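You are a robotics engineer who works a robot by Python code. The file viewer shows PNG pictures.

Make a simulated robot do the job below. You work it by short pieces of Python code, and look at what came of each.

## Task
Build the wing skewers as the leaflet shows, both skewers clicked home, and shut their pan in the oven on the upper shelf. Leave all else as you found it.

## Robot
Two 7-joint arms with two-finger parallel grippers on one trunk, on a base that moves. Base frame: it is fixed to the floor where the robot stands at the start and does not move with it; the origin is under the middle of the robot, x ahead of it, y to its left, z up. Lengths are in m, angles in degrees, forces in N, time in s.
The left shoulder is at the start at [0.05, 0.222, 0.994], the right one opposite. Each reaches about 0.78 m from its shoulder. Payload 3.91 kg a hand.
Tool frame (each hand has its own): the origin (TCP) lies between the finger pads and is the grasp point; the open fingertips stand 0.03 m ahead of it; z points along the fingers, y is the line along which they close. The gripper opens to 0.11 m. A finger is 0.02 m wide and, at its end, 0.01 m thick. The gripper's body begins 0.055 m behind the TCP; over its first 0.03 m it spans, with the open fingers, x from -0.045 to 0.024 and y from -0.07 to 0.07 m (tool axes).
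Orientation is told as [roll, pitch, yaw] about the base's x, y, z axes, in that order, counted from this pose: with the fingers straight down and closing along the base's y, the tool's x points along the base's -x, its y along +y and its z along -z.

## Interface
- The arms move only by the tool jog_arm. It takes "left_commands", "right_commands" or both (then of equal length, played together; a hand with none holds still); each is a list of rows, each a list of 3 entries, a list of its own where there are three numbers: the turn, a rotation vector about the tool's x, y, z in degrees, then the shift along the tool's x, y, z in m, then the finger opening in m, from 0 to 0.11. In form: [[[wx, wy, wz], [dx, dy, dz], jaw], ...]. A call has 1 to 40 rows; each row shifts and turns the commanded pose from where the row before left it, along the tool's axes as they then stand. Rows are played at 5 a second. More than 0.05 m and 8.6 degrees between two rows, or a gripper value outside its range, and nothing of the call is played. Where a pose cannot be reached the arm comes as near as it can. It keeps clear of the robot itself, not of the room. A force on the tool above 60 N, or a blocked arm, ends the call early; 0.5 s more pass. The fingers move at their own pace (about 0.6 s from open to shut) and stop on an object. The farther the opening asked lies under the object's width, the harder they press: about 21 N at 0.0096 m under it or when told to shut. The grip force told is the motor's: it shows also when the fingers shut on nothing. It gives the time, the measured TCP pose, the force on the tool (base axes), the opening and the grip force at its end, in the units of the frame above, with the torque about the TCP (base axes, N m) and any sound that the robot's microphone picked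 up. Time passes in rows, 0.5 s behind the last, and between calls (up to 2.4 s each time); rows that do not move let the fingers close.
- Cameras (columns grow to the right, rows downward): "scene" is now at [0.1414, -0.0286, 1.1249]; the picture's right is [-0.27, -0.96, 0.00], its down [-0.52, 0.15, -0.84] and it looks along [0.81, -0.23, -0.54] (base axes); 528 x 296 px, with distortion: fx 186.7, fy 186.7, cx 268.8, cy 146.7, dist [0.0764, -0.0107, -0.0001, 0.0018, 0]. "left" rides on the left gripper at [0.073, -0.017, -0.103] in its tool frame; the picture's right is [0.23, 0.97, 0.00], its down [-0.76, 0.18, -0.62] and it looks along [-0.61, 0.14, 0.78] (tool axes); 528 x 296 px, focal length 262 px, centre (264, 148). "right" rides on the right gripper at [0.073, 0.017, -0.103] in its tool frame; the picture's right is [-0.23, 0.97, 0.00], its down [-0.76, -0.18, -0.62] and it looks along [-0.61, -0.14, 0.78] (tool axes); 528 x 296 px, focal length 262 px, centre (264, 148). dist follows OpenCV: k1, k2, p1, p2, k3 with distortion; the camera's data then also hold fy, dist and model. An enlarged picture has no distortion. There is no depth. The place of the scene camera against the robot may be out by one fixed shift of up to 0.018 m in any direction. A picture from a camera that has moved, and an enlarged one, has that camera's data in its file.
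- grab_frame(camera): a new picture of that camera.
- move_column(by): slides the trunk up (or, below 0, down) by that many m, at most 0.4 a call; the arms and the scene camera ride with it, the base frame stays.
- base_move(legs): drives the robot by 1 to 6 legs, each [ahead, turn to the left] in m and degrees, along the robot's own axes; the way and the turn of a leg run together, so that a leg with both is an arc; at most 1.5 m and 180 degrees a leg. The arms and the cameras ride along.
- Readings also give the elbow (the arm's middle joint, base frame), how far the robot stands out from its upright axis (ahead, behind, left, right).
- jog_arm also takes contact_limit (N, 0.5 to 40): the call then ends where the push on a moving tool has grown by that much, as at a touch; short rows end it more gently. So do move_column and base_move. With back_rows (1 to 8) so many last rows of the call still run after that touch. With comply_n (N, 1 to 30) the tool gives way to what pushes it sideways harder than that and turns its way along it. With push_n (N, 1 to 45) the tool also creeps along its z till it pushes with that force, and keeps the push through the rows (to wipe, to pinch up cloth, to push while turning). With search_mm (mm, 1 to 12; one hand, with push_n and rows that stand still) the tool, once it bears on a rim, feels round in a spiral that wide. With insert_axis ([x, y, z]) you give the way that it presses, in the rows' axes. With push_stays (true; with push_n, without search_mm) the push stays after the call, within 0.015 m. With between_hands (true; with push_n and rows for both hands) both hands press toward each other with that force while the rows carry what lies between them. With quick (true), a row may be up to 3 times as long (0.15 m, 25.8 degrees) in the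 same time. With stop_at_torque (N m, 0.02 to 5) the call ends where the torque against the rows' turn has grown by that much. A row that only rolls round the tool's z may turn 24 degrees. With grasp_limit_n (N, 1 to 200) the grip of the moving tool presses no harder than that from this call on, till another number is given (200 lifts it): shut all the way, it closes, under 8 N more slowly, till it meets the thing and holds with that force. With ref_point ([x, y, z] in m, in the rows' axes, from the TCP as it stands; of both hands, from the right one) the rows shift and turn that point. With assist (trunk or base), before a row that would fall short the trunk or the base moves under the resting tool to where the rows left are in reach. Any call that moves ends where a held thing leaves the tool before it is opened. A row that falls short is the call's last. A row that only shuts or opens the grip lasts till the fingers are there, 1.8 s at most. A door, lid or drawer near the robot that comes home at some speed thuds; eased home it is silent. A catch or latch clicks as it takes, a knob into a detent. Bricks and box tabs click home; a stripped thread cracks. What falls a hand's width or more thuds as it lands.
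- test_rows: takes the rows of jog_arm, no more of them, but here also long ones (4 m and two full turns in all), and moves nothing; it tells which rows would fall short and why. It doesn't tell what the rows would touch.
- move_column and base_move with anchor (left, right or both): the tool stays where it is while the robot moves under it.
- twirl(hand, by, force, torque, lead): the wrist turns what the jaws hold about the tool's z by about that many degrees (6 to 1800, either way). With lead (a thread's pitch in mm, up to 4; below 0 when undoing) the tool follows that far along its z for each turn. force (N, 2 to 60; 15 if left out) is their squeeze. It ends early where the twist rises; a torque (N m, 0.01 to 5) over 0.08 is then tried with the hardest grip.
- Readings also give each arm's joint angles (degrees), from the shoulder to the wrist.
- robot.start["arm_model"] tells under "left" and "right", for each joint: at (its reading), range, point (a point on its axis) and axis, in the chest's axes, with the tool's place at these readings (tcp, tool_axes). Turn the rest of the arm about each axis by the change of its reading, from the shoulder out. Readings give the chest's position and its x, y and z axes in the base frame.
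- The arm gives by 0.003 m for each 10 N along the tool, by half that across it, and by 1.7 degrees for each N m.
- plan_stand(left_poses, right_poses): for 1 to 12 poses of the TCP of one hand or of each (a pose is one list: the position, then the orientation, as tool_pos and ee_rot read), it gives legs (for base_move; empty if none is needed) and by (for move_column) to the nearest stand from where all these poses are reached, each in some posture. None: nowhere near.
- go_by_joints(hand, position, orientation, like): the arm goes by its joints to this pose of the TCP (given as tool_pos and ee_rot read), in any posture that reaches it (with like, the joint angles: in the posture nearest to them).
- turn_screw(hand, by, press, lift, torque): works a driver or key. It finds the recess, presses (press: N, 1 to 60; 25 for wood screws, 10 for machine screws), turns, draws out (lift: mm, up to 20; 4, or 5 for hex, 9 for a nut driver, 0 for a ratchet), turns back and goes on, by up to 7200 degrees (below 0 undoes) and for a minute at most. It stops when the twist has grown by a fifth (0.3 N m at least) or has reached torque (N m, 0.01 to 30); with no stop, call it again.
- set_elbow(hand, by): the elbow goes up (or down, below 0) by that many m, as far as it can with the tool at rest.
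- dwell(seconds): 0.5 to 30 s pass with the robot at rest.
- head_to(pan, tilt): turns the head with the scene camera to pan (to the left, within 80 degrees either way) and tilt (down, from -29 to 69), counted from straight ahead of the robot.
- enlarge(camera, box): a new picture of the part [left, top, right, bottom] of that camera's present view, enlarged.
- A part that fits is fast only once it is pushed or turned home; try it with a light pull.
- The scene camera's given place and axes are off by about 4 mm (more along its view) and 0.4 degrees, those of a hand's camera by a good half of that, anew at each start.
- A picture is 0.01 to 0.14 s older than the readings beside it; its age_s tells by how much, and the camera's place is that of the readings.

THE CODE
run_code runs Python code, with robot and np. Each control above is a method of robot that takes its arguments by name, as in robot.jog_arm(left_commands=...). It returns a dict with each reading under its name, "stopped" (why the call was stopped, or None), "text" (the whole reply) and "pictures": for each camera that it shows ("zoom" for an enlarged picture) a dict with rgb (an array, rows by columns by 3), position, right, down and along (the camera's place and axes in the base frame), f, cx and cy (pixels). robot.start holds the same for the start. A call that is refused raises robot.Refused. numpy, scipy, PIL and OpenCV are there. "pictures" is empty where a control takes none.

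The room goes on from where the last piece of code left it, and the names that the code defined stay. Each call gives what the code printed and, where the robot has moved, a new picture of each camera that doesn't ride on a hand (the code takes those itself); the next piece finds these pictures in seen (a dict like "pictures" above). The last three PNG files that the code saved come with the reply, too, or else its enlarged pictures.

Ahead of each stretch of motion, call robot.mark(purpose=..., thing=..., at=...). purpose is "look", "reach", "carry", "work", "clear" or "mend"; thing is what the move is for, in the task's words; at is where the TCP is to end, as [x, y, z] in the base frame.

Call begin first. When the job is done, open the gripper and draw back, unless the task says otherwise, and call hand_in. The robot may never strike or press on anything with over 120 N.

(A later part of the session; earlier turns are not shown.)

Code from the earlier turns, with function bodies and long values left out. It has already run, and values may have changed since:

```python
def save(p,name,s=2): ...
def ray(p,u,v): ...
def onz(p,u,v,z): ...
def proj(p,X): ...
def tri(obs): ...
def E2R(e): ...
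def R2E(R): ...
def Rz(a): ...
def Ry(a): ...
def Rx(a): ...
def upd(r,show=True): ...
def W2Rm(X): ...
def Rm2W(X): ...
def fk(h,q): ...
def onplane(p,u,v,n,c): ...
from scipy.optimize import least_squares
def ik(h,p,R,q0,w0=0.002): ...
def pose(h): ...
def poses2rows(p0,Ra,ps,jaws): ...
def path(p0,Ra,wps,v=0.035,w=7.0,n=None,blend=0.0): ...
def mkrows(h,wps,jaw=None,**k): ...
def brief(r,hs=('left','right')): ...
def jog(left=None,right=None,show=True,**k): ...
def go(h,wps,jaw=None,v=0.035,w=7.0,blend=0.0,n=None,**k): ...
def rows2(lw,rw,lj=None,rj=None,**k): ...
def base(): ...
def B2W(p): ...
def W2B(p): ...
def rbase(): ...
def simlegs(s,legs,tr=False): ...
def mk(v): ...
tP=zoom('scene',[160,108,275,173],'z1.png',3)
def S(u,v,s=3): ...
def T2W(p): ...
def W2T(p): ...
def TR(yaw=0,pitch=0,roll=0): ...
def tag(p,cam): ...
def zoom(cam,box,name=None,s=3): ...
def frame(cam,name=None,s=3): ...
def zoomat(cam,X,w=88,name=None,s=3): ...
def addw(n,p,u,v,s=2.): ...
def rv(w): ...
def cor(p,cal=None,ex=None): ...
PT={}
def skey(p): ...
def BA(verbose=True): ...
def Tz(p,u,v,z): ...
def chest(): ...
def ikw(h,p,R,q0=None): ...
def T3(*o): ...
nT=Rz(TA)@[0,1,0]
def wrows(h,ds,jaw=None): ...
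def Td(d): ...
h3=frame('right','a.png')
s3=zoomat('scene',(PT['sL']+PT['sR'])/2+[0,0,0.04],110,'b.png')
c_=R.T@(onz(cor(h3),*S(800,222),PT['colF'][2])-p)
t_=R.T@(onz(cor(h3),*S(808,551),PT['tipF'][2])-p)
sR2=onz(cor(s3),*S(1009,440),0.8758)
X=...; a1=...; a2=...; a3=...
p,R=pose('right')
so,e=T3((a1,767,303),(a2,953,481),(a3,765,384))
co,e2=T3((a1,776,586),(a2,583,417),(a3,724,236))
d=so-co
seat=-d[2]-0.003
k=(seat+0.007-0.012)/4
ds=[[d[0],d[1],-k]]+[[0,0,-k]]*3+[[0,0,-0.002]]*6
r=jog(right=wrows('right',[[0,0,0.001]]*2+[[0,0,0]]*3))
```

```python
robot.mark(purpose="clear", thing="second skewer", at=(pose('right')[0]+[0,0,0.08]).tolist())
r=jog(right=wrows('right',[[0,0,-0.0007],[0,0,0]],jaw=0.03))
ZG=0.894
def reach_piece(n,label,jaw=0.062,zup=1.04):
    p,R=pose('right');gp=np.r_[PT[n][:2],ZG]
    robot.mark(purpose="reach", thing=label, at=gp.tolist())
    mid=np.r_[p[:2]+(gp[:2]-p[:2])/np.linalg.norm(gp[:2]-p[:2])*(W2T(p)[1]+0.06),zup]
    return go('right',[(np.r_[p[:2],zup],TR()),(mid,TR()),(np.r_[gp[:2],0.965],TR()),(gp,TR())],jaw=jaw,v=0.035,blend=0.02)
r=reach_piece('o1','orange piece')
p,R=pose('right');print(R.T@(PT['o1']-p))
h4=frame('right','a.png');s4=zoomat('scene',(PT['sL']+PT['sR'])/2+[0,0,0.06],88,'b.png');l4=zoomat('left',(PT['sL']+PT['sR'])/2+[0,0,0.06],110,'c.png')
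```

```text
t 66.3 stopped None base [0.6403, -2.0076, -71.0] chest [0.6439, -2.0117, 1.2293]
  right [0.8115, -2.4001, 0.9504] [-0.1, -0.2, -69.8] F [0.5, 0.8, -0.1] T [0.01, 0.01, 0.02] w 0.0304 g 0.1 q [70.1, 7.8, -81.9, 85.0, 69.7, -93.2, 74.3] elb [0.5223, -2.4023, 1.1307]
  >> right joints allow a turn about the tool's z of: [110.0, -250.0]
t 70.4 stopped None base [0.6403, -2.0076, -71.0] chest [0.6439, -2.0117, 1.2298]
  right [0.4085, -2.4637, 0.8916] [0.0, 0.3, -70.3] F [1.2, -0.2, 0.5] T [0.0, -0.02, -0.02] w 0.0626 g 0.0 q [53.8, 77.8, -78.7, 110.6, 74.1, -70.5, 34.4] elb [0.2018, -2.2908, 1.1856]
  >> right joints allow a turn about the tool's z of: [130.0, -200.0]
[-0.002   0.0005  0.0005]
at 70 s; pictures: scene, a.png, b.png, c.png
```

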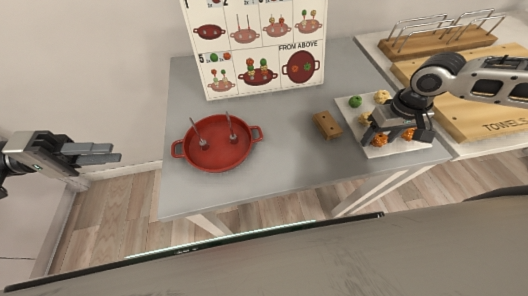

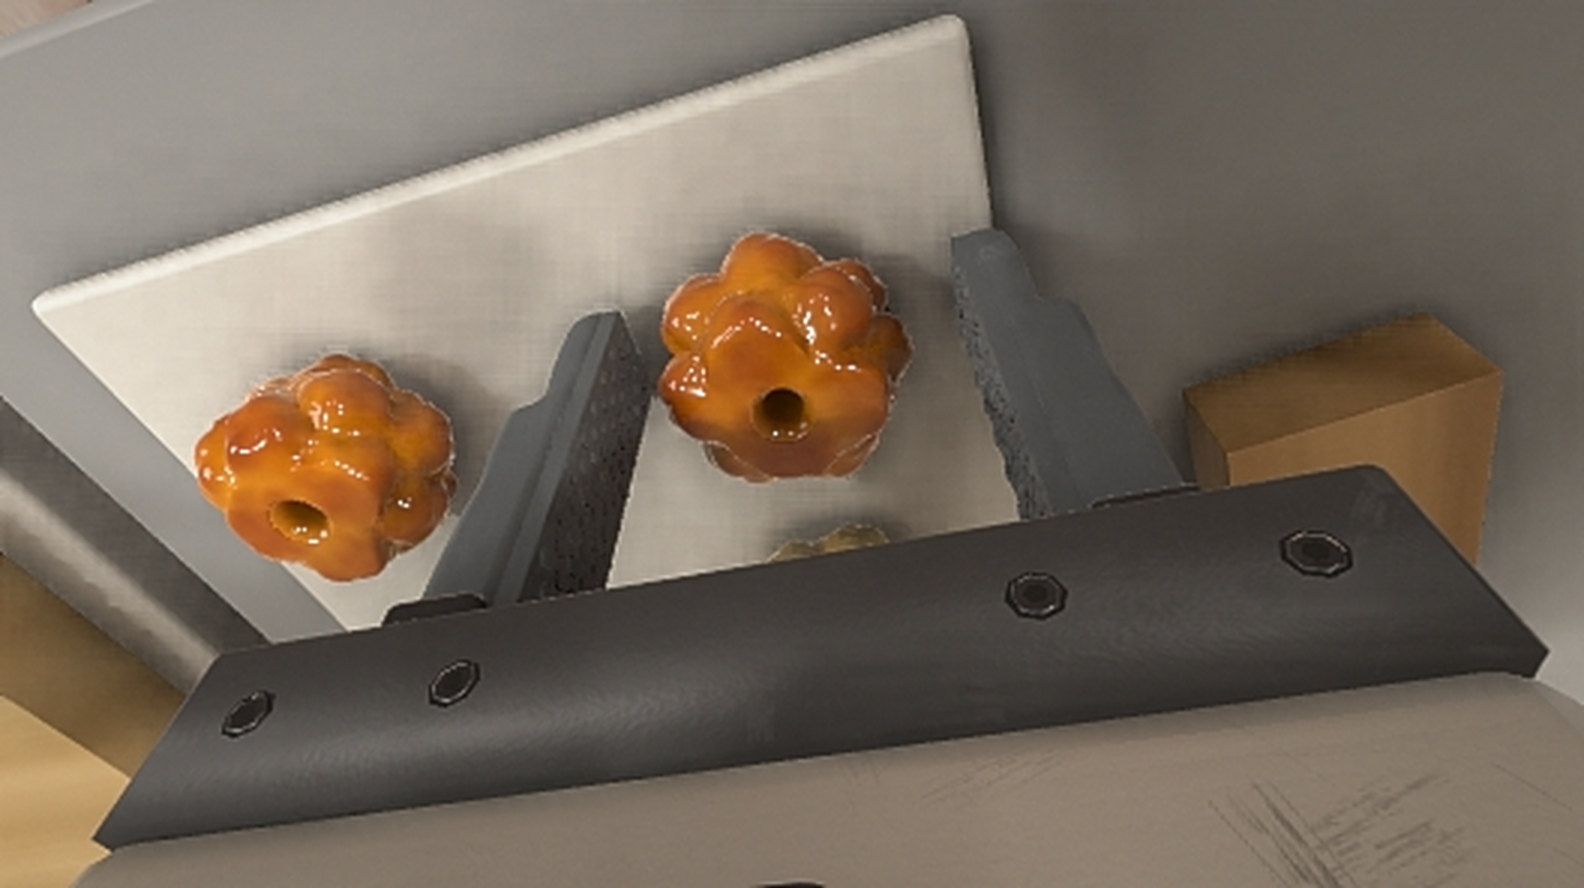

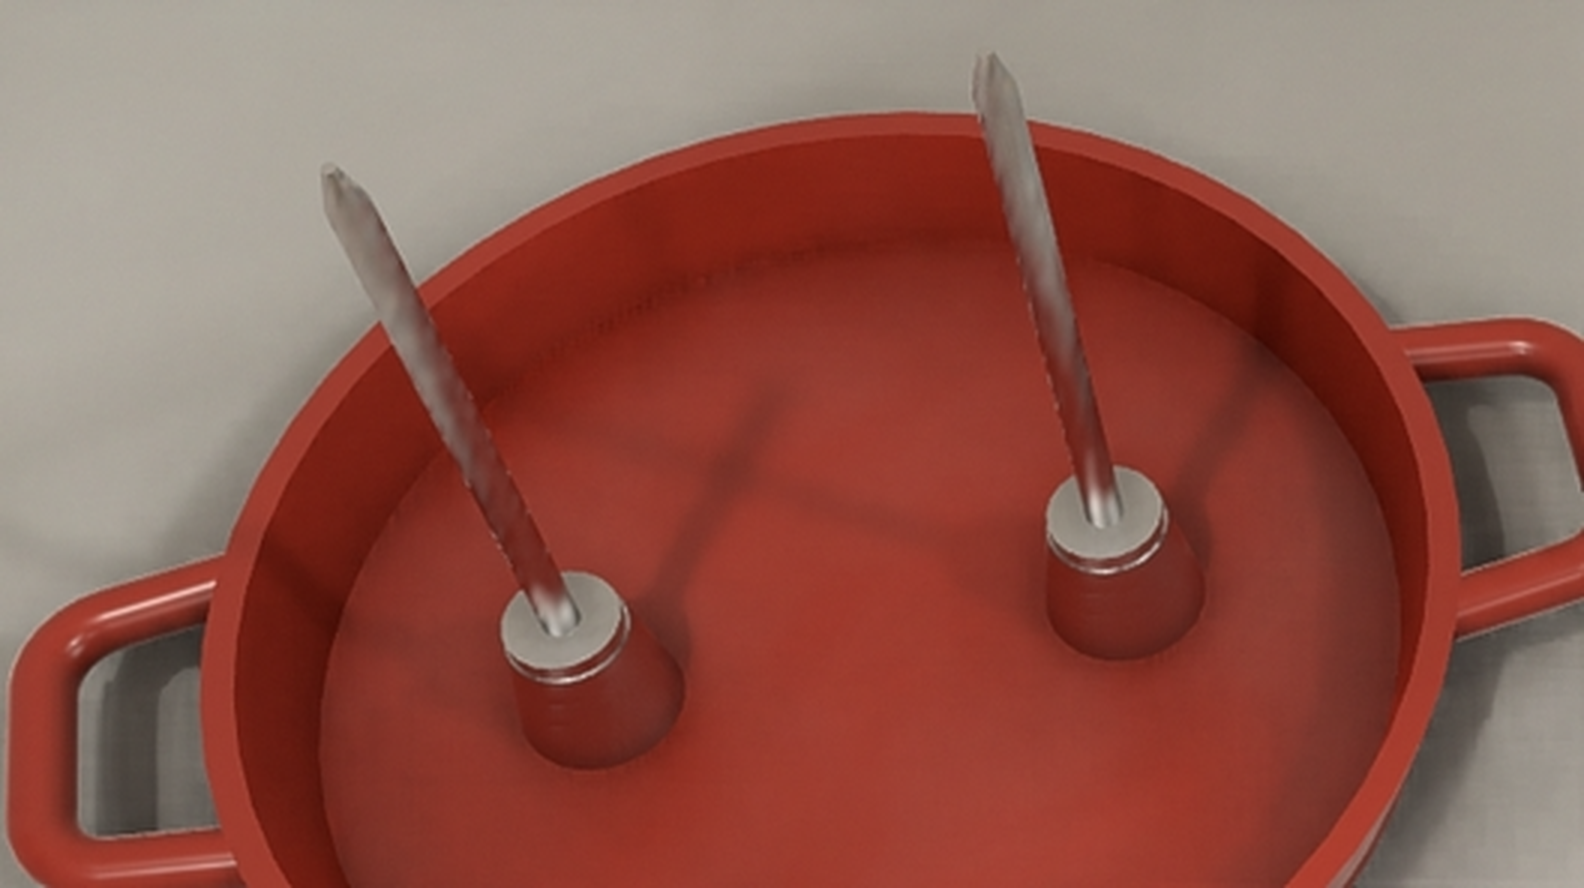

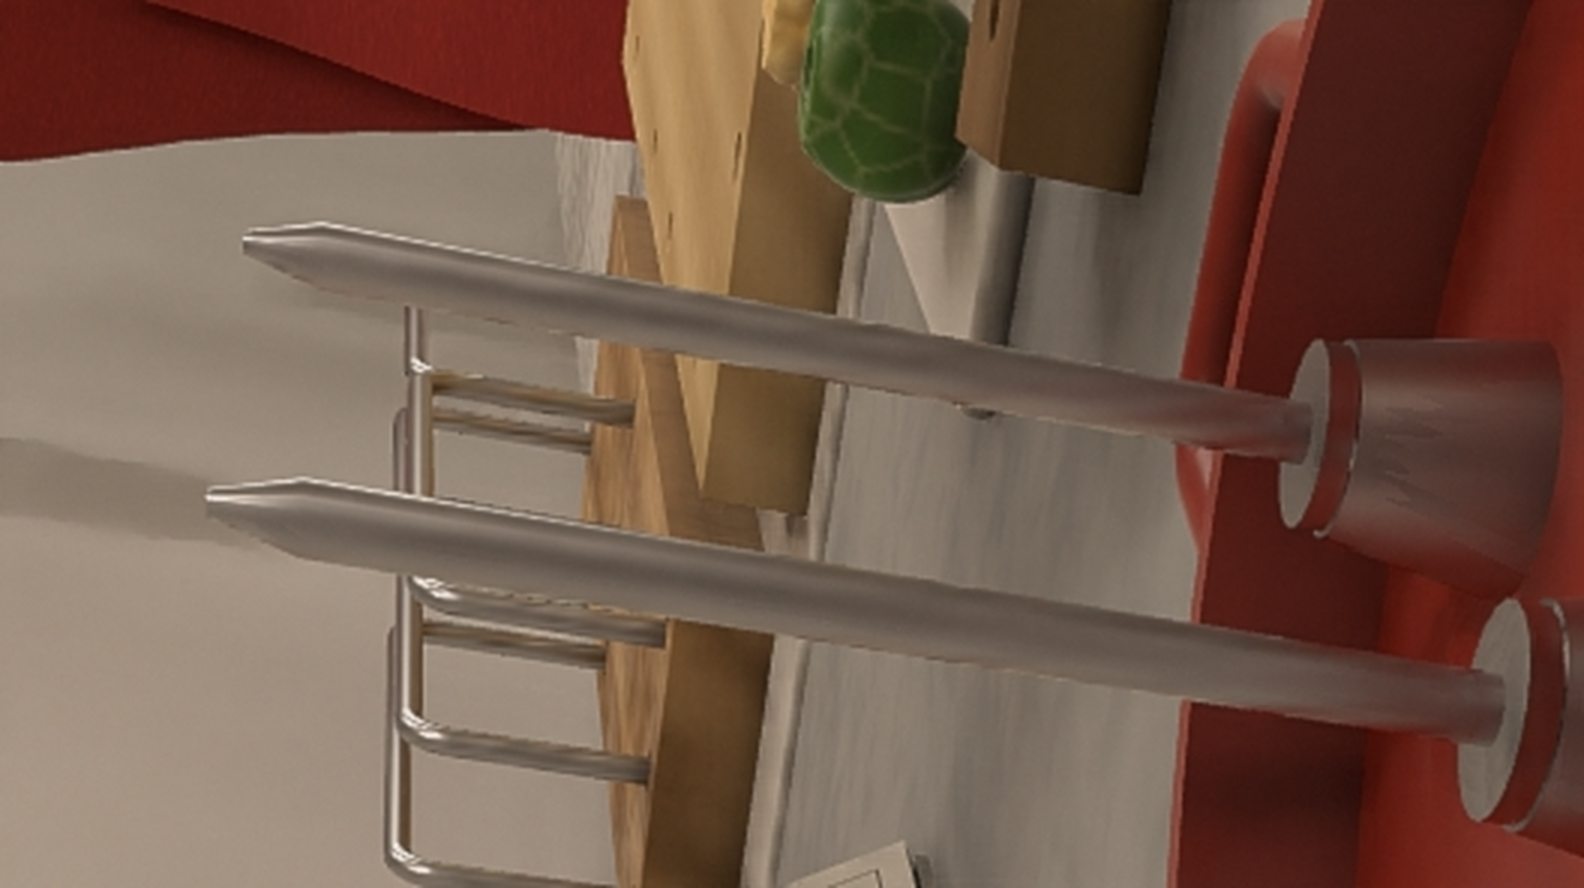

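```python
addw('o1',h4,781,414,3);addw('o2',h4,299,521,3);BA(False)
for n in('o1','o2','p1','p2','g1','g2'): print(n,W2T(PT[n]))
TIP={}
TIP['L'],e=T3((s4,329,169),(l4,206,502));print(W2T(TIP['L']),e)
TIP['R'],e=T3((s4,987,57),(l4,243,241));print(W2T(TIP['R']),e)
print(W2T(T3((s4,562,620),(l4,1494,710))[0]),W2T(T3((s4,1104,511),(l4,1305,434))[0]))
d=R.T@(onz(cor(h4),*S(781,414),PT['o1'][2])-p);print(d)
r=jog(right=[[[0,0,0],[float(d[0]),float(d[1]),-0.002],0.055],[[0,0,0],[0,0,0],0.0]],grasp_limit_n=8)
h5=zoom('right',[200,70,330,170],'a.png',2)
```

```text
o1 [ 0.3525 -0.3757  0.8884]
o2 [ 0.3551 -0.4713  0.8886]
p1 [ 0.4263 -0.379   0.8876]
p2 [ 0.5044 -0.4655  0.8875]
g1 [ 0.5004 -0.3754  0.8886]
g2 [ 0.4292 -0.4682  0.8885]
[0.4225 0.1099 0.983 ] [0.0001, 0.0001]
[0.4281 0.0261 0.9829] [0.0003, 0.0003]
[0.4223 0.1101 0.8792] [0.4283 0.0265 0.8793]
[-0.002  -0.0026  0.0032]
t 71.8 stopped None base [0.6403, -2.0076, -71.0] chest [0.6439, -2.0117, 1.2298]
  right [0.4081, -2.467, 0.8948] [0.1, 0.3, -70.3] F [0.5, -0.8, -0.3] T [-0.01, 0.01, 0.04] w 0.0446 g 7.7 q [54.2, 77.8, -78.4, 110.1, 74.7, -70.9, 33.7] elb [0.1995, -2.2943, 1.1832]
  >> right joints allow a turn about the tool's z of: [140.0, -200.0]
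at 72 s; pictures: scene, a.png
```

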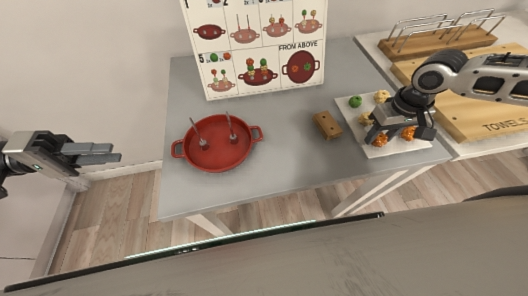

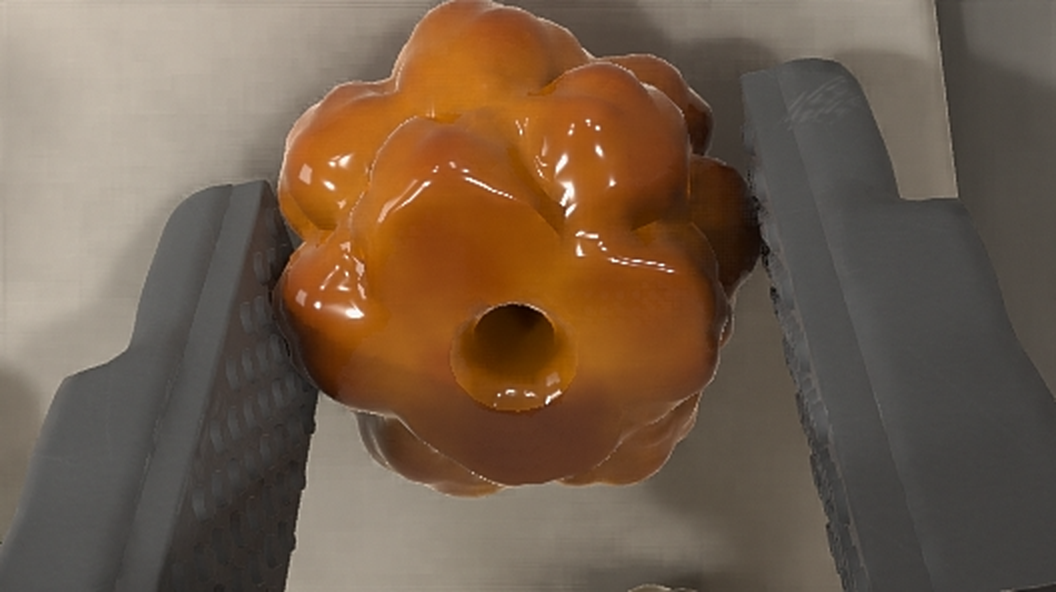

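```python
p,R=pose('right');print(R.T@(onz(cor(h5),*S(514,353,2),PT['o1'][2])-p))
def carry_piece(side,label):
    global a1,a2,a3
    p,R=pose('right');tg=np.r_[TIP[side][:2],1.034]
    robot.mark(purpose="carry", thing=label, at=tg.tolist())
    u=(p[:2]-tg[:2])/np.linalg.norm(p[:2]-tg[:2])
    mid=np.r_[tg[:2]+u*(W2T(tg)[1]+0.07),1.05]
    r=go('right',[(p+[0,0,0.065],TR()),(mid,TR()),(tg+[0,0,0.012],TR()),(tg,TR())],v=0.033,blend=0.02)
    a1=zoom('right',[190,50,340,160],'a.png',2);a2=zoomat('left',TIP[side]+[0,0,0.018],88,'b.png',2);a3=zoomat('scene',TIP[side]+[0,0,0.015],88,'c.png',2)
    return r
r=carry_piece('R','orange piece')
print(W2T(pose('right')[0])-W2T(TIP['R']))
```

```text
[ 0.0007 -0.0005  0.0064]
t 75.6 stopped None base [0.6403, -2.0076, -71.0] chest [0.6441, -2.012, 1.2291]
  right [0.8123, -2.4016, 1.0379] [0.0, 0.1, -69.8] F [0.2, -0.3, 0.1] T [0.01, 0.01, 0.02] w 0.0448 g 7.9 q [82.0, 8.3, -80.7, 87.3, 81.8, -97.7, 76.9] elb [0.5238, -2.4167, 1.1914]
  >> right joints allow a turn about the tool's z of: [100.0, -250.0]
[0.0015 0.0007 0.055 ]
at 76 s; pictures: scene, a.png, b.png, c.png
```

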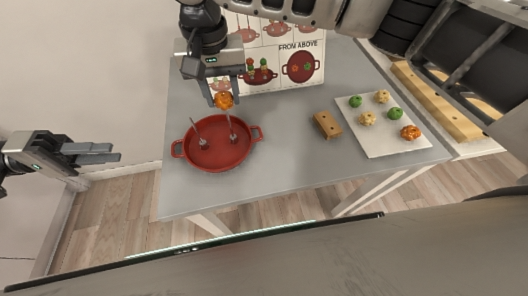

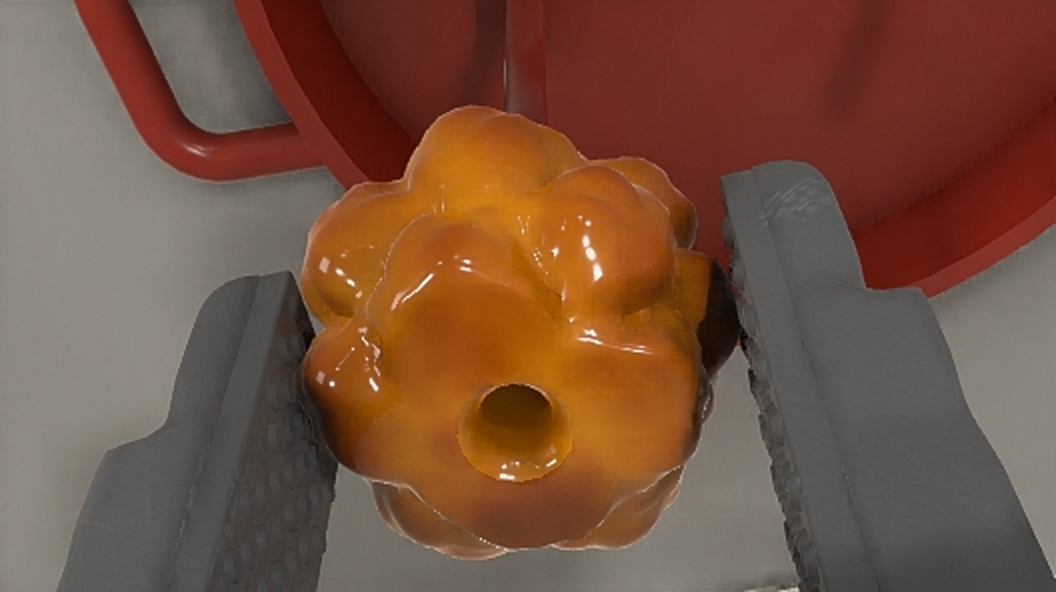

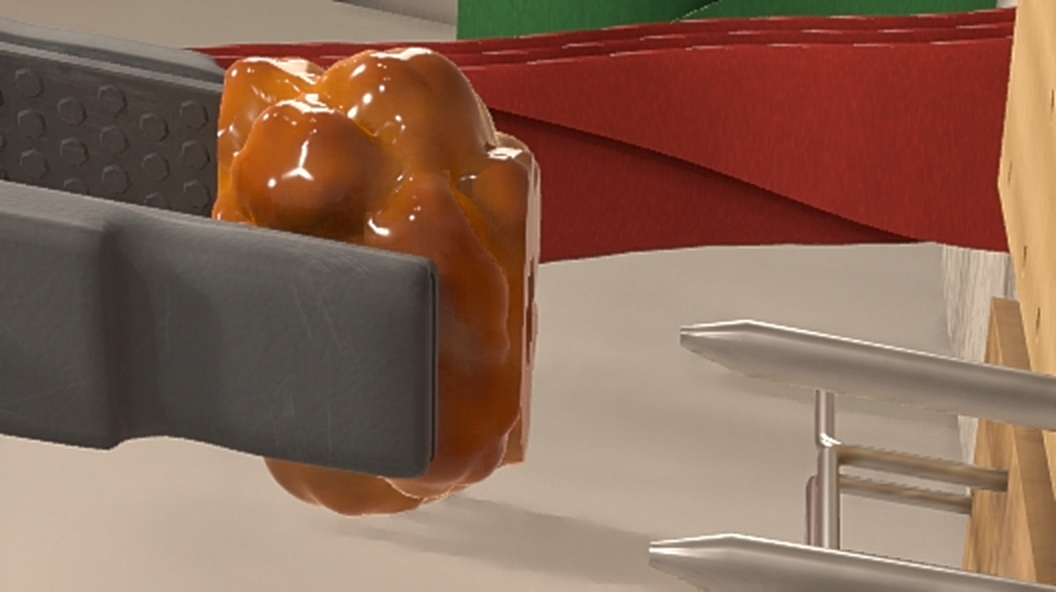

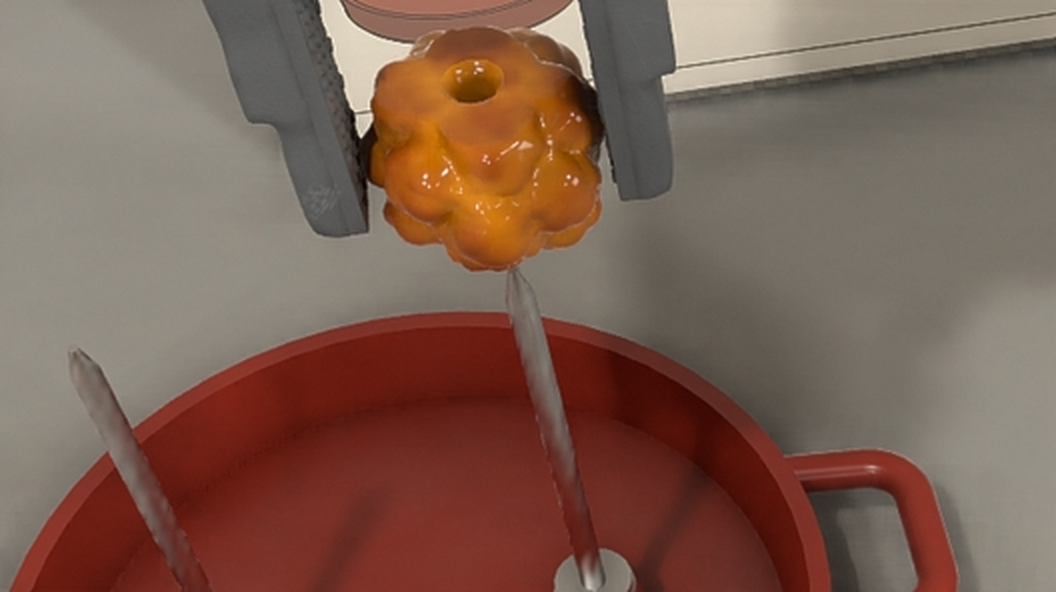

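```python
def T2(*o):
    X,e=tri([(cor(p),*S(u,v,2)) for p,u,v in o]);return X,e
p,R=pose('right')
ht=onz(cor(a3),*S(472,81,2),p[2]-0.0064);tp=onz(cor(a3),*S(516,270,2),0.983)
print('scene',W2T(ht),W2T(tp))
print('hand',W2T(onz(cor(a1),*S(515,429,2),p[2]-0.0064)))
print('left',W2T(onplane(cor(a2),*S(532,305,2),nT,nT@ht)),W2T(onplane(cor(a2),*S(680,335,2),nT,nT@tp)),W2T(onplane(cor(a2),*S(380,281,2),nT,nT@ht)))
```

```text
scene [0.4281 0.0247 1.0315] [0.4284 0.0256 0.983 ]
hand [0.4281 0.025  1.0315]
left [0.4284 0.0247 0.9989] [0.4284 0.0256 0.9831] [0.4287 0.0247 1.0148]
at 76 s; pictures: none, as the robot has not moved
```

```python
def thread(dx,dy,zend,label,lim=4):
    p,R=pose('right');dz=p[2]-zend
    robot.mark(purpose="carry", thing=label, at=(p+Td([dx,dy,-dz])).tolist())
    n=int(np.ceil(dz/0.005));ds=[Td([dx,dy,-dz/n])]+[[0,0,-dz/n]]*(n-1)
    return jog(right=wrows('right',ds),contact_limit=lim)
r=thread(0.0,0.0009,0.932,'orange piece')
b1=frame('right','a.png',2);b2=zoomat('left',TIP['R']+[0,0,-0.05],130,'b.png',2)
```

```text
t 80.9 stopped None base [0.6403, -2.0076, -71.0] chest [0.6426, -2.0114, 1.2298]
  right [0.8129, -2.4, 0.9293] [0.1, 0.1, -69.8] F [0.1, 0.6, 0.2] T [-0.03, -0.02, 0.02] w 0.0448 g 8.0 q [72.4, 7.7, -88.4, 83.1, 72.9, -87.1, 74.6] elb [0.5269, -2.4067, 1.1411]
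  >> right joints allow a turn about the tool's z of: [100.0, -250.0]
at 81 s; pictures: scene, a.png, b.png
```

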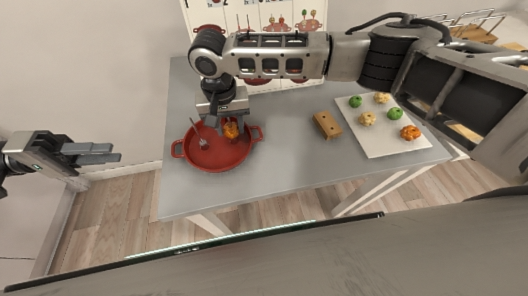

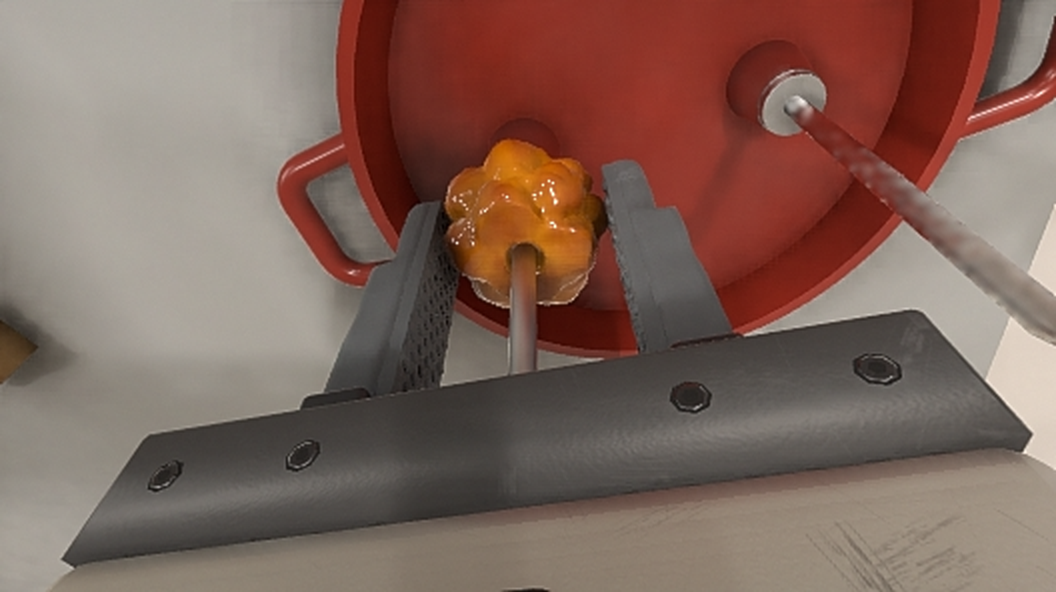

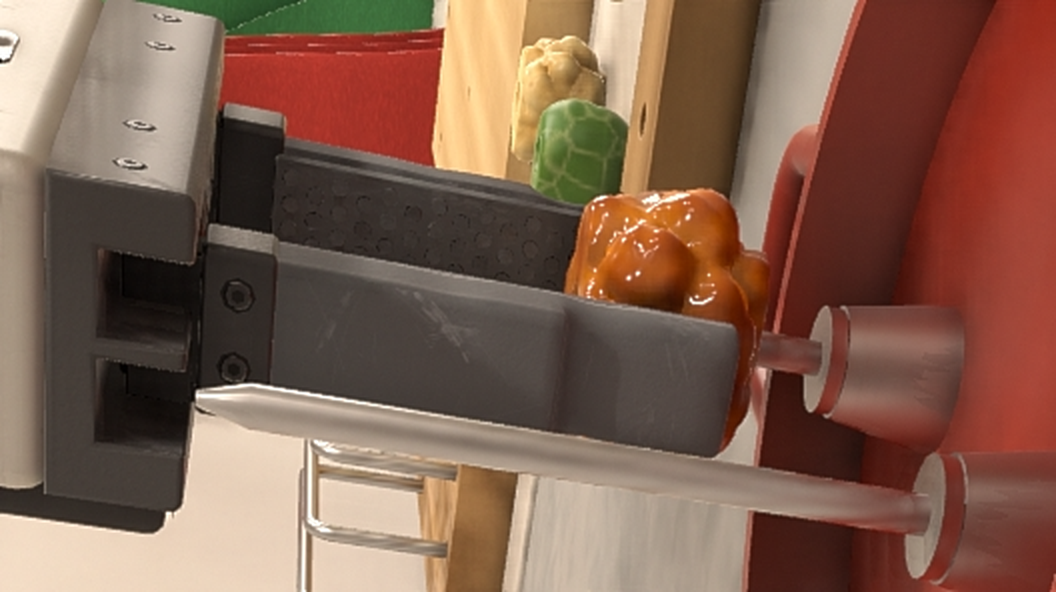

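```python
def release(label,jaw=0.06):
    robot.mark(purpose="clear", thing=label, at=np.r_[pose('right')[0][:2],1.04].tolist())
    return jog(right=wrows('right',[[0,0,0]],jaw=jaw))
release('orange piece')
r=reach_piece('p1','pale piece')
p,R=pose('right');print(R.T@(PT['p1']-p))
h4=frame('right','a.png');l4=zoomat('left',(PT['sL']+PT['sR'])/2+[0,0,0.05],120,'c.png',2)
```

```text
t 81.4 stopped None base [0.6403, -2.0076, -71.0] chest [0.6427, -2.0114, 1.2298]
  right [0.8124, -2.4001, 0.9293] [0.1, 0.1, -69.8] F [1.1, 1.0, 0.8] T [-0.02, 0.01, -0.04] w 0.0595 g 0.1 q [72.4, 7.9, -88.4, 83.3, 72.9, -87.1, 74.6] elb [0.5258, -2.4054, 1.1397]
  >> left_mean force: [-0.21, -0.11, -0.05]
  >> right_mean force: [0.14, -0.21, -0.07]
  >> right joints allow a turn about the tool's z of: [100.0, -250.0]
t 85.7 stopped None base [0.6403, -2.0076, -71.0] chest [0.6434, -2.0113, 1.2304]
  right [0.4298, -2.5366, 0.8957] [-0.1, 0.0, -70.1] F [0.3, -0.4, 0.1] T [-0.01, -0.03, 0.01] w 0.0627 g 0.0 q [63.5, 66.3, -82.9, 93.3, 78.1, -73.5, 27.4] elb [0.243, -2.3339, 1.1729]
  >> right joints allow a turn about the tool's z of: [140.0, -200.0]
[-0.0007 -0.0002  0.0081]
at 86 s; pictures: scene, a.png, c.png
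```

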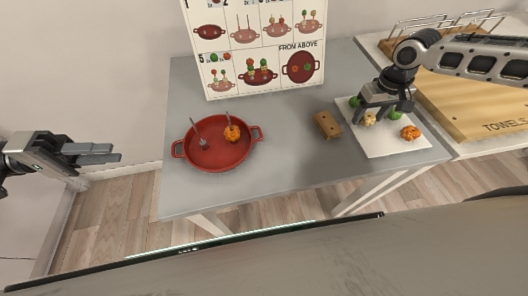

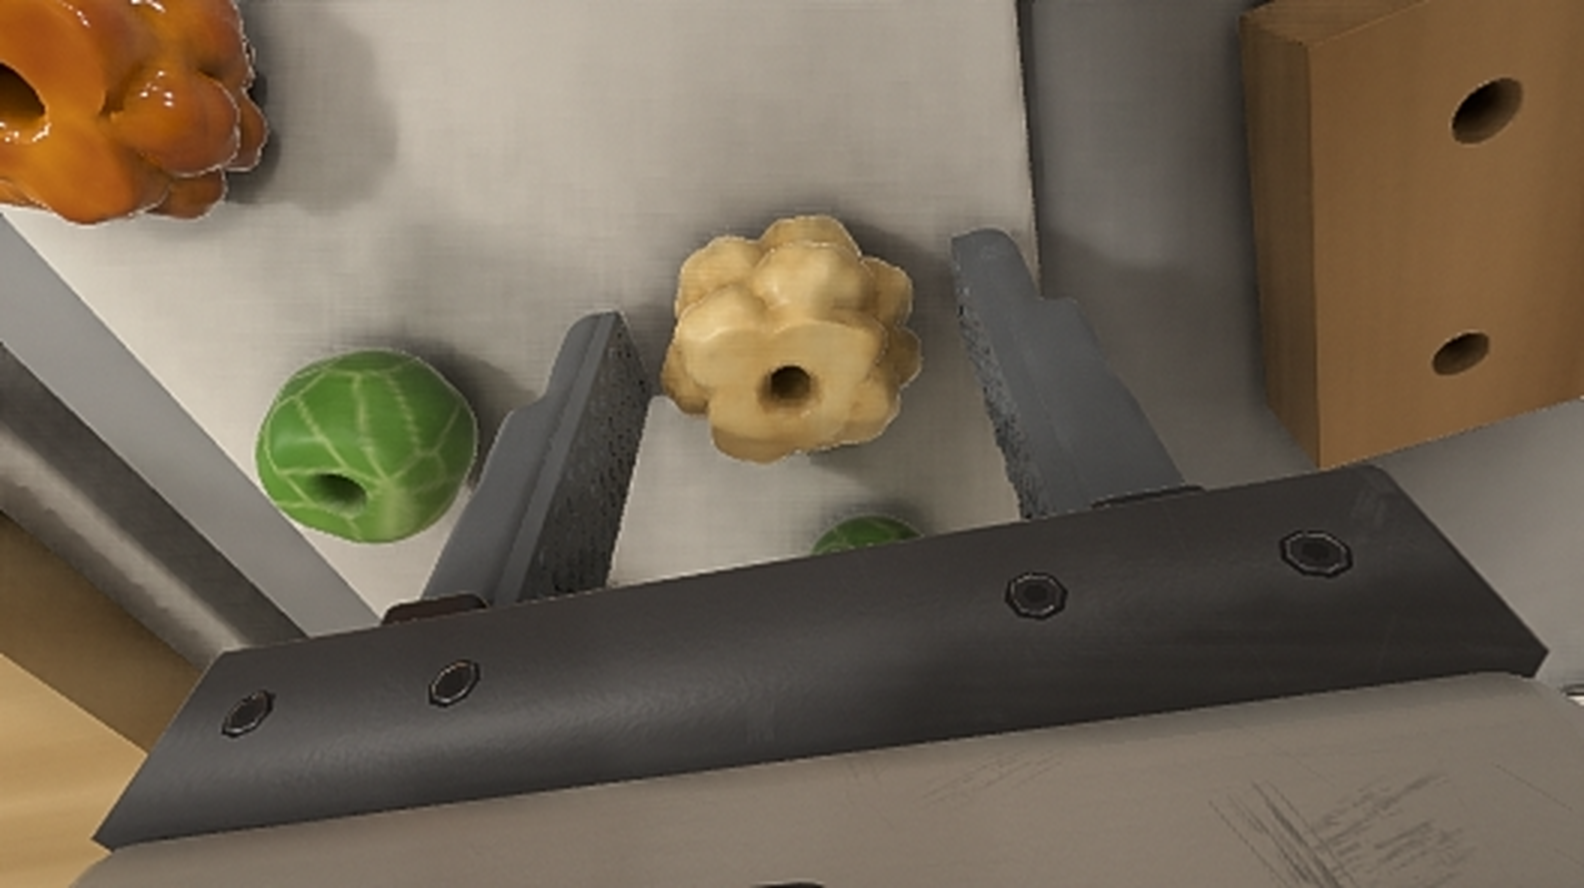

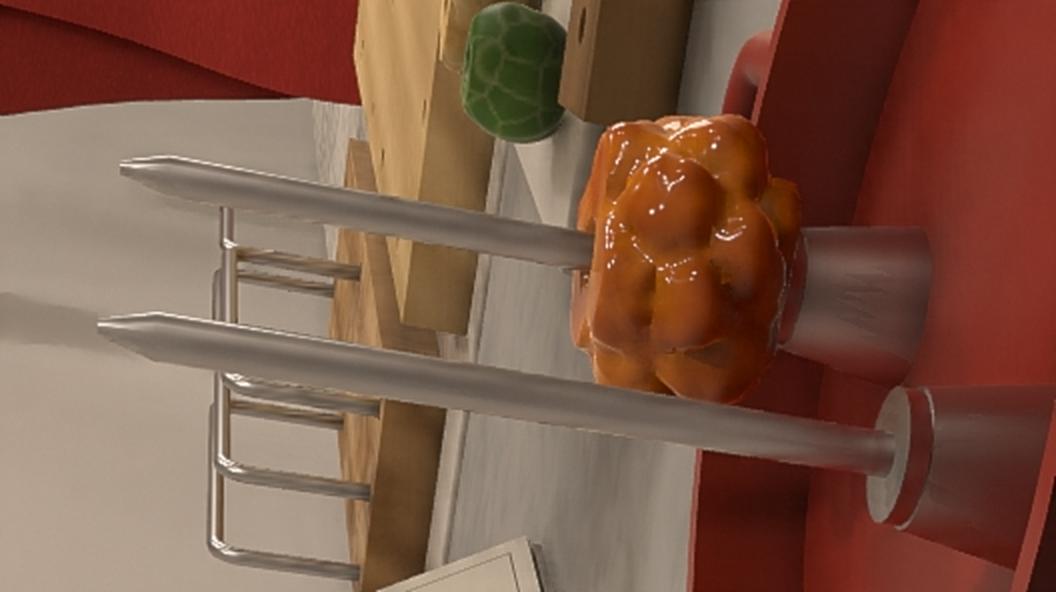

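```python
ZT=0.8884
def grip_piece(u,v,pic,pre=0.055):
    p,R=pose('right');d=R.T@(onz(cor(pic),*S(u,v),ZT)-p);print('off',d)
    assert np.hypot(d[0],d[1])<0.006
    r=jog(right=[[[0,0,0],[float(d[0]),float(d[1]),float(d[2]-0.006)],pre],[[0,0,0],[0,0,0],0.0]],grasp_limit_n=8)
    assert 0.03<r['right_width']<0.05
    return pose('right')[0][2]-ZT
HZ=grip_piece(790,386,h4)
r=carry_piece('L','pale piece')
```

```text
off [-0.0018  0.      0.0073]
t 87.0 stopped None base [0.6403, -2.0076, -71.0] chest [0.6433, -2.0113, 1.2304]
  right [0.4309, -2.5389, 0.8949] [-0.1, 0.0, -70.1] F [0.0, 0.6, 0.1] T [0.02, 0.01, 0.02] w 0.0468 g 7.1 q [63.4, 66.0, -82.9, 92.8, 78.1, -73.5, 27.3] elb [0.2421, -2.3361, 1.1683]
  >> right joints allow a turn about the tool's z of: [140.0, -200.0]
t 91.4 stopped None base [0.6403, -2.0076, -71.0] chest [0.6433, -2.0114, 1.2303]
  right [0.885, -2.3657, 1.0327] [0.1, -0.4, -70.0] F [-0.8, -0.6, -0.1] T [0.02, 0.0, 0.0] w 0.0468 g 6.5 q [82.4, -7.0, -81.9, 73.5, 79.8, -96.3, 78.7] elb [0.5985, -2.3879, 1.1963]
  >> right joints allow a turn about the tool's z of: [90.0, -250.0]
at 91 s; pictures: scene, a.png, b.png, c.png
```

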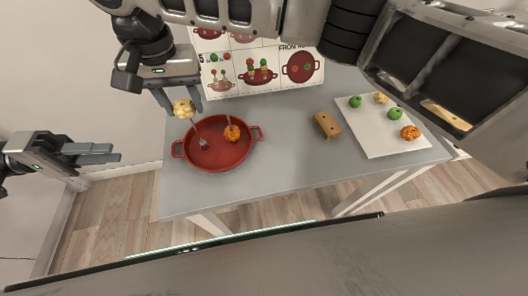

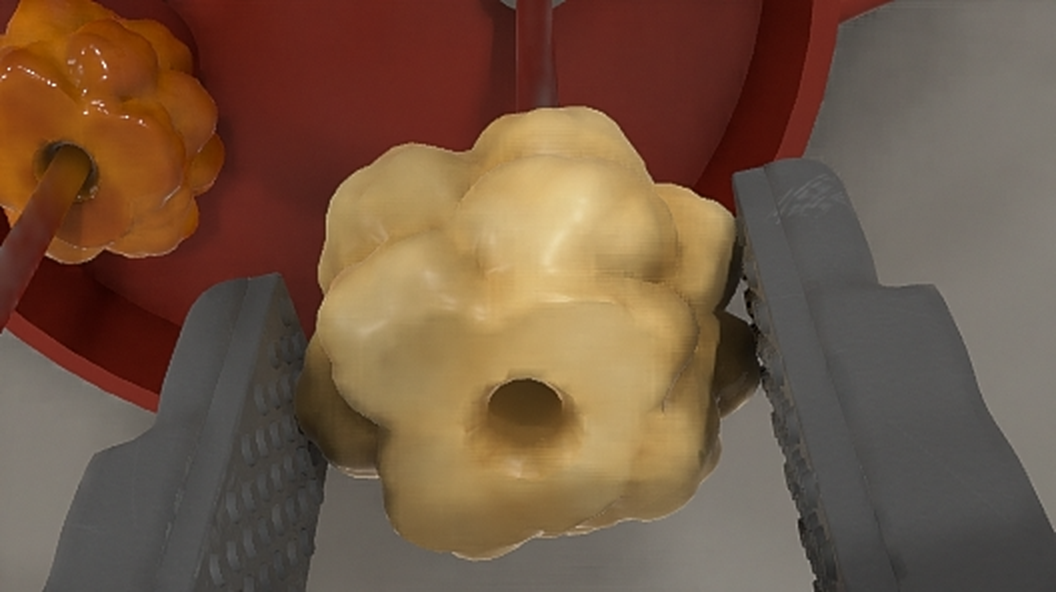

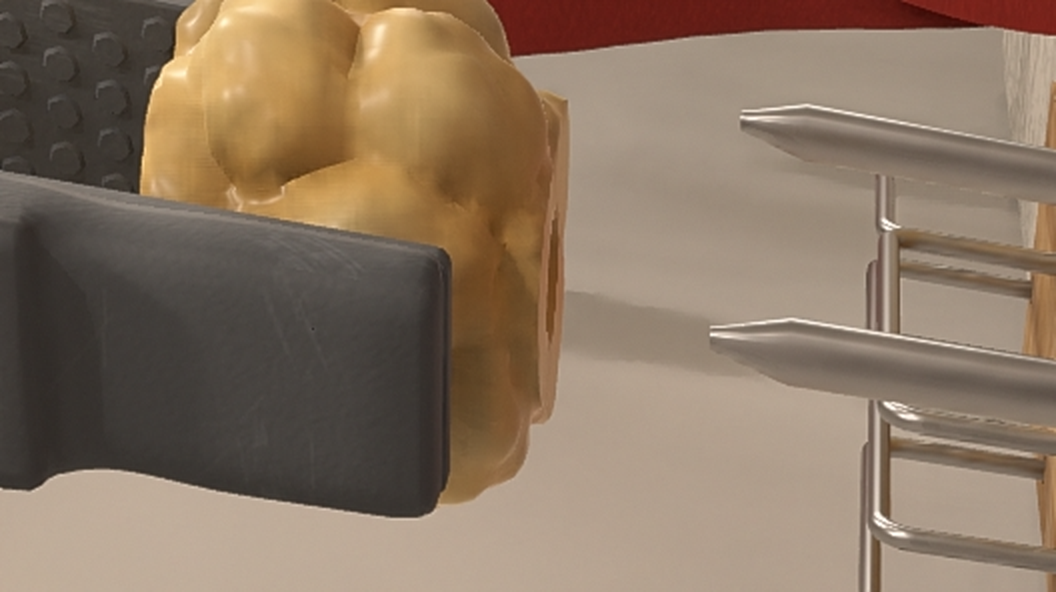

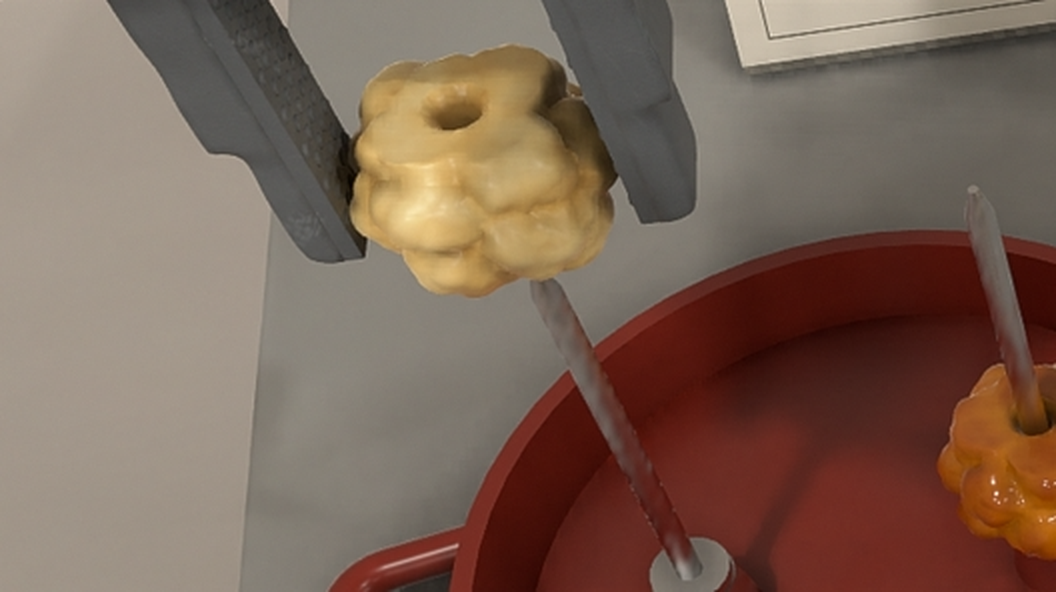

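```python
def align(side,sc_hole,sc_tip,lf_hole,lf_tip,H=0.0325):
    tp=T2((a3,*sc_tip),(a2,*lf_tip))[0]
    c3,c2=cor(a3),cor(a2)
    e3=proj(c3,tp)-S(*sc_tip,2);e2=proj(c2,tp)-S(*lf_tip,2)
    s=least_squares(lambda X:np.r_[proj(c3,X+[0,0,H])-S(*sc_hole,2)-e3,proj(c2,X)-S(*lf_hole,2)-e2],tp+[0,0,0.012],x_scale=0.001)
    d=W2T(tp)-W2T(s.x);print('tip',W2T(tp),'d',d,'res',s.fun);assert np.hypot(*d[:2])<0.006
    return d
d=align('L',(453,108),(538,279),(553,282),(710,335))
r=thread(d[0],d[1],0.9335,'pale piece')
b1=frame('right','a.png',2);b2=zoomat('left',TIP['L']+[0,0,-0.05],150,'b.png',2)
```

```text
tip [0.4216 0.1099 0.9822] d [ 0.0019  0.0014 -0.0137] res [ 0.4089  0.9749 -0.4759  0.3363]
t 95.8 stopped None base [0.6403, -2.0076, -71.0] chest [0.6434, -2.0114, 1.2307]
  right [0.8888, -2.3677, 0.9317] [0.1, -0.4, -70.0] F [-0.3, 0.0, -0.1] T [0.01, 0.0, -0.03] w 0.0468 g 6.4 q [73.3, -8.0, -89.6, 67.8, 73.3, -86.1, 75.6] elb [0.5996, -2.3759, 1.1464]
  >> right joints allow a turn about the tool's z of: [100.0, -240.0]
at 96 s; pictures: scene, a.png, b.png
```

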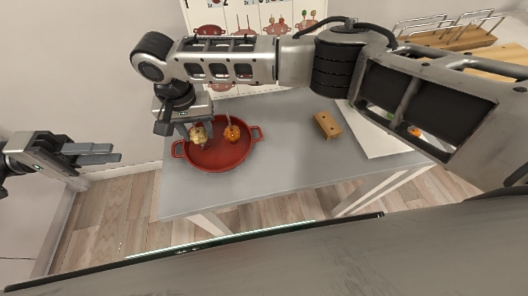

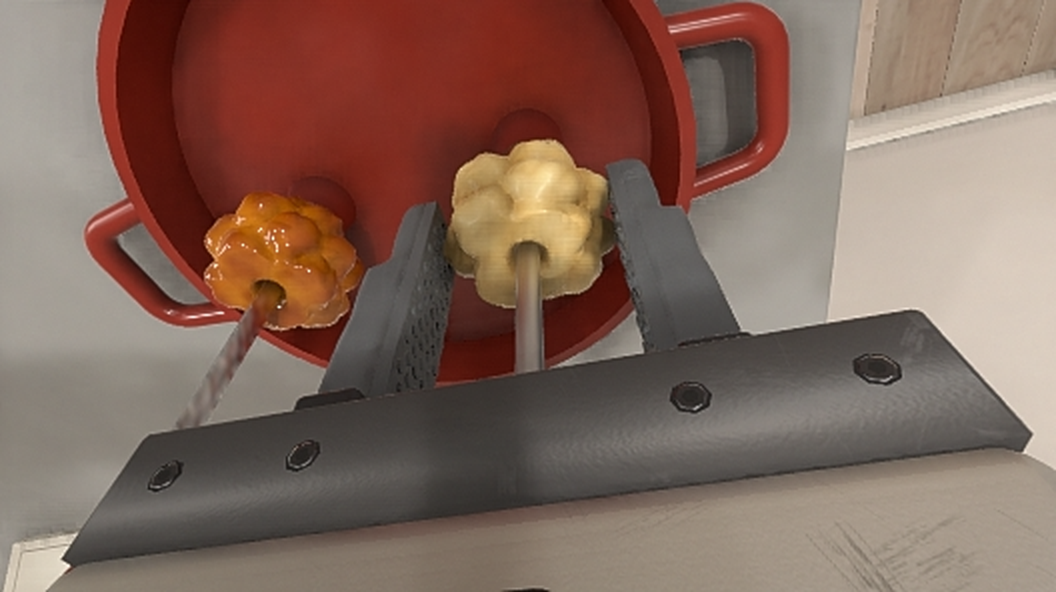

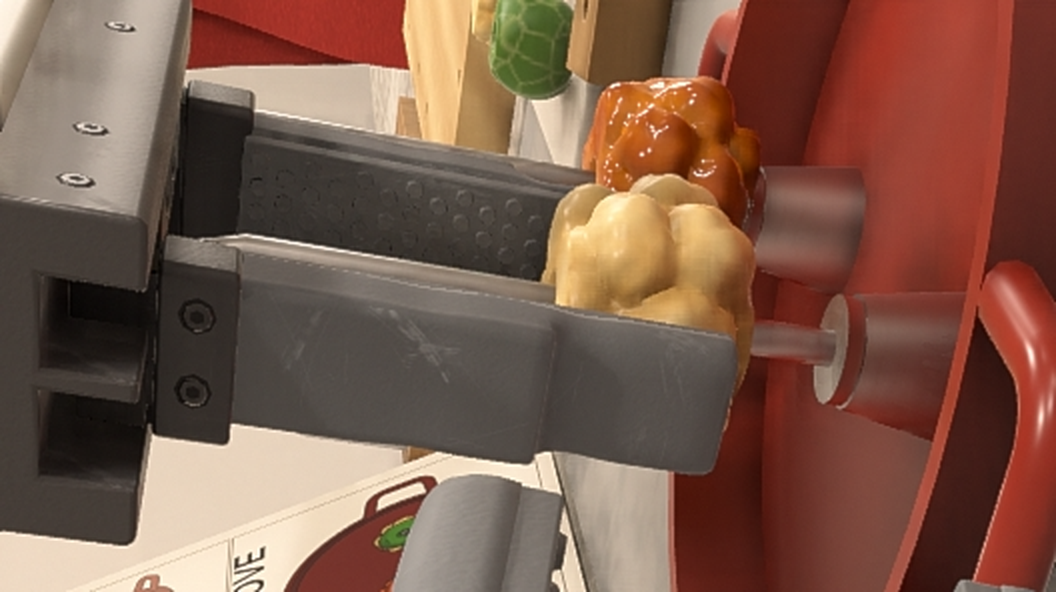

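```python
def go(h,wps,jaw=None,v=0.035,w=7.0,blend=0.0,n=None,**k):
    rows=mkrows(h,wps,jaw,v=v,w=w,blend=blend,n=n)
    t=robot.test_rows(**{h+'_commands':rows})['text']
    assert 'every row is in reach' in t,t
    return jog(**{h:rows},**k)
release('pale piece')
r=reach_piece('p2','second pale piece')
p,R=pose('right');print(R.T@(PT['p2']-p))
h4=frame('right','a.png');l4=zoomat('left',(PT['sL']+PT['sR'])/2+[0,0,0.05],120,'c.png',2)
```

```text
t 96.4 stopped None base [0.6403, -2.0076, -71.0] chest [0.6433, -2.0113, 1.2307]
  right [0.8886, -2.3693, 0.9329] [0.1, -0.4, -70.0] F [-0.4, 0.2, -0.2] T [0.02, -0.01, 0.03] w 0.06 g 0.0 q [73.3, -8.0, -89.5, 67.6, 73.3, -86.1, 75.4] elb [0.5996, -2.3759, 1.1464]
  >> left_mean force: [0.35, 0.21, 0.11]
  >> right_mean force: [0.0, -0.02, -0.23]
  >> right joints allow a turn about the tool's z of: [100.0, -240.0]
t 101.7 stopped None base [0.6403, -2.0076, -71.0] chest [0.6434, -2.0112, 1.2303]
  right [0.3746, -2.6369, 0.8945] [-0.2, 0.1, -70.2] F [0.2, 0.8, 0.5] T [-0.01, 0.02, -0.03] w 0.0632 g 0.1 q [66.1, 54.9, -78.7, 58.2, 82.6, -75.9, 2.3] elb [0.2864, -2.3707, 1.1598]
  >> right joints allow a turn about the tool's z of: [170.0, -170.0]
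[-0.0035 -0.0005  0.007 ]
at 102 s; pictures: scene, a.png, c.png
```

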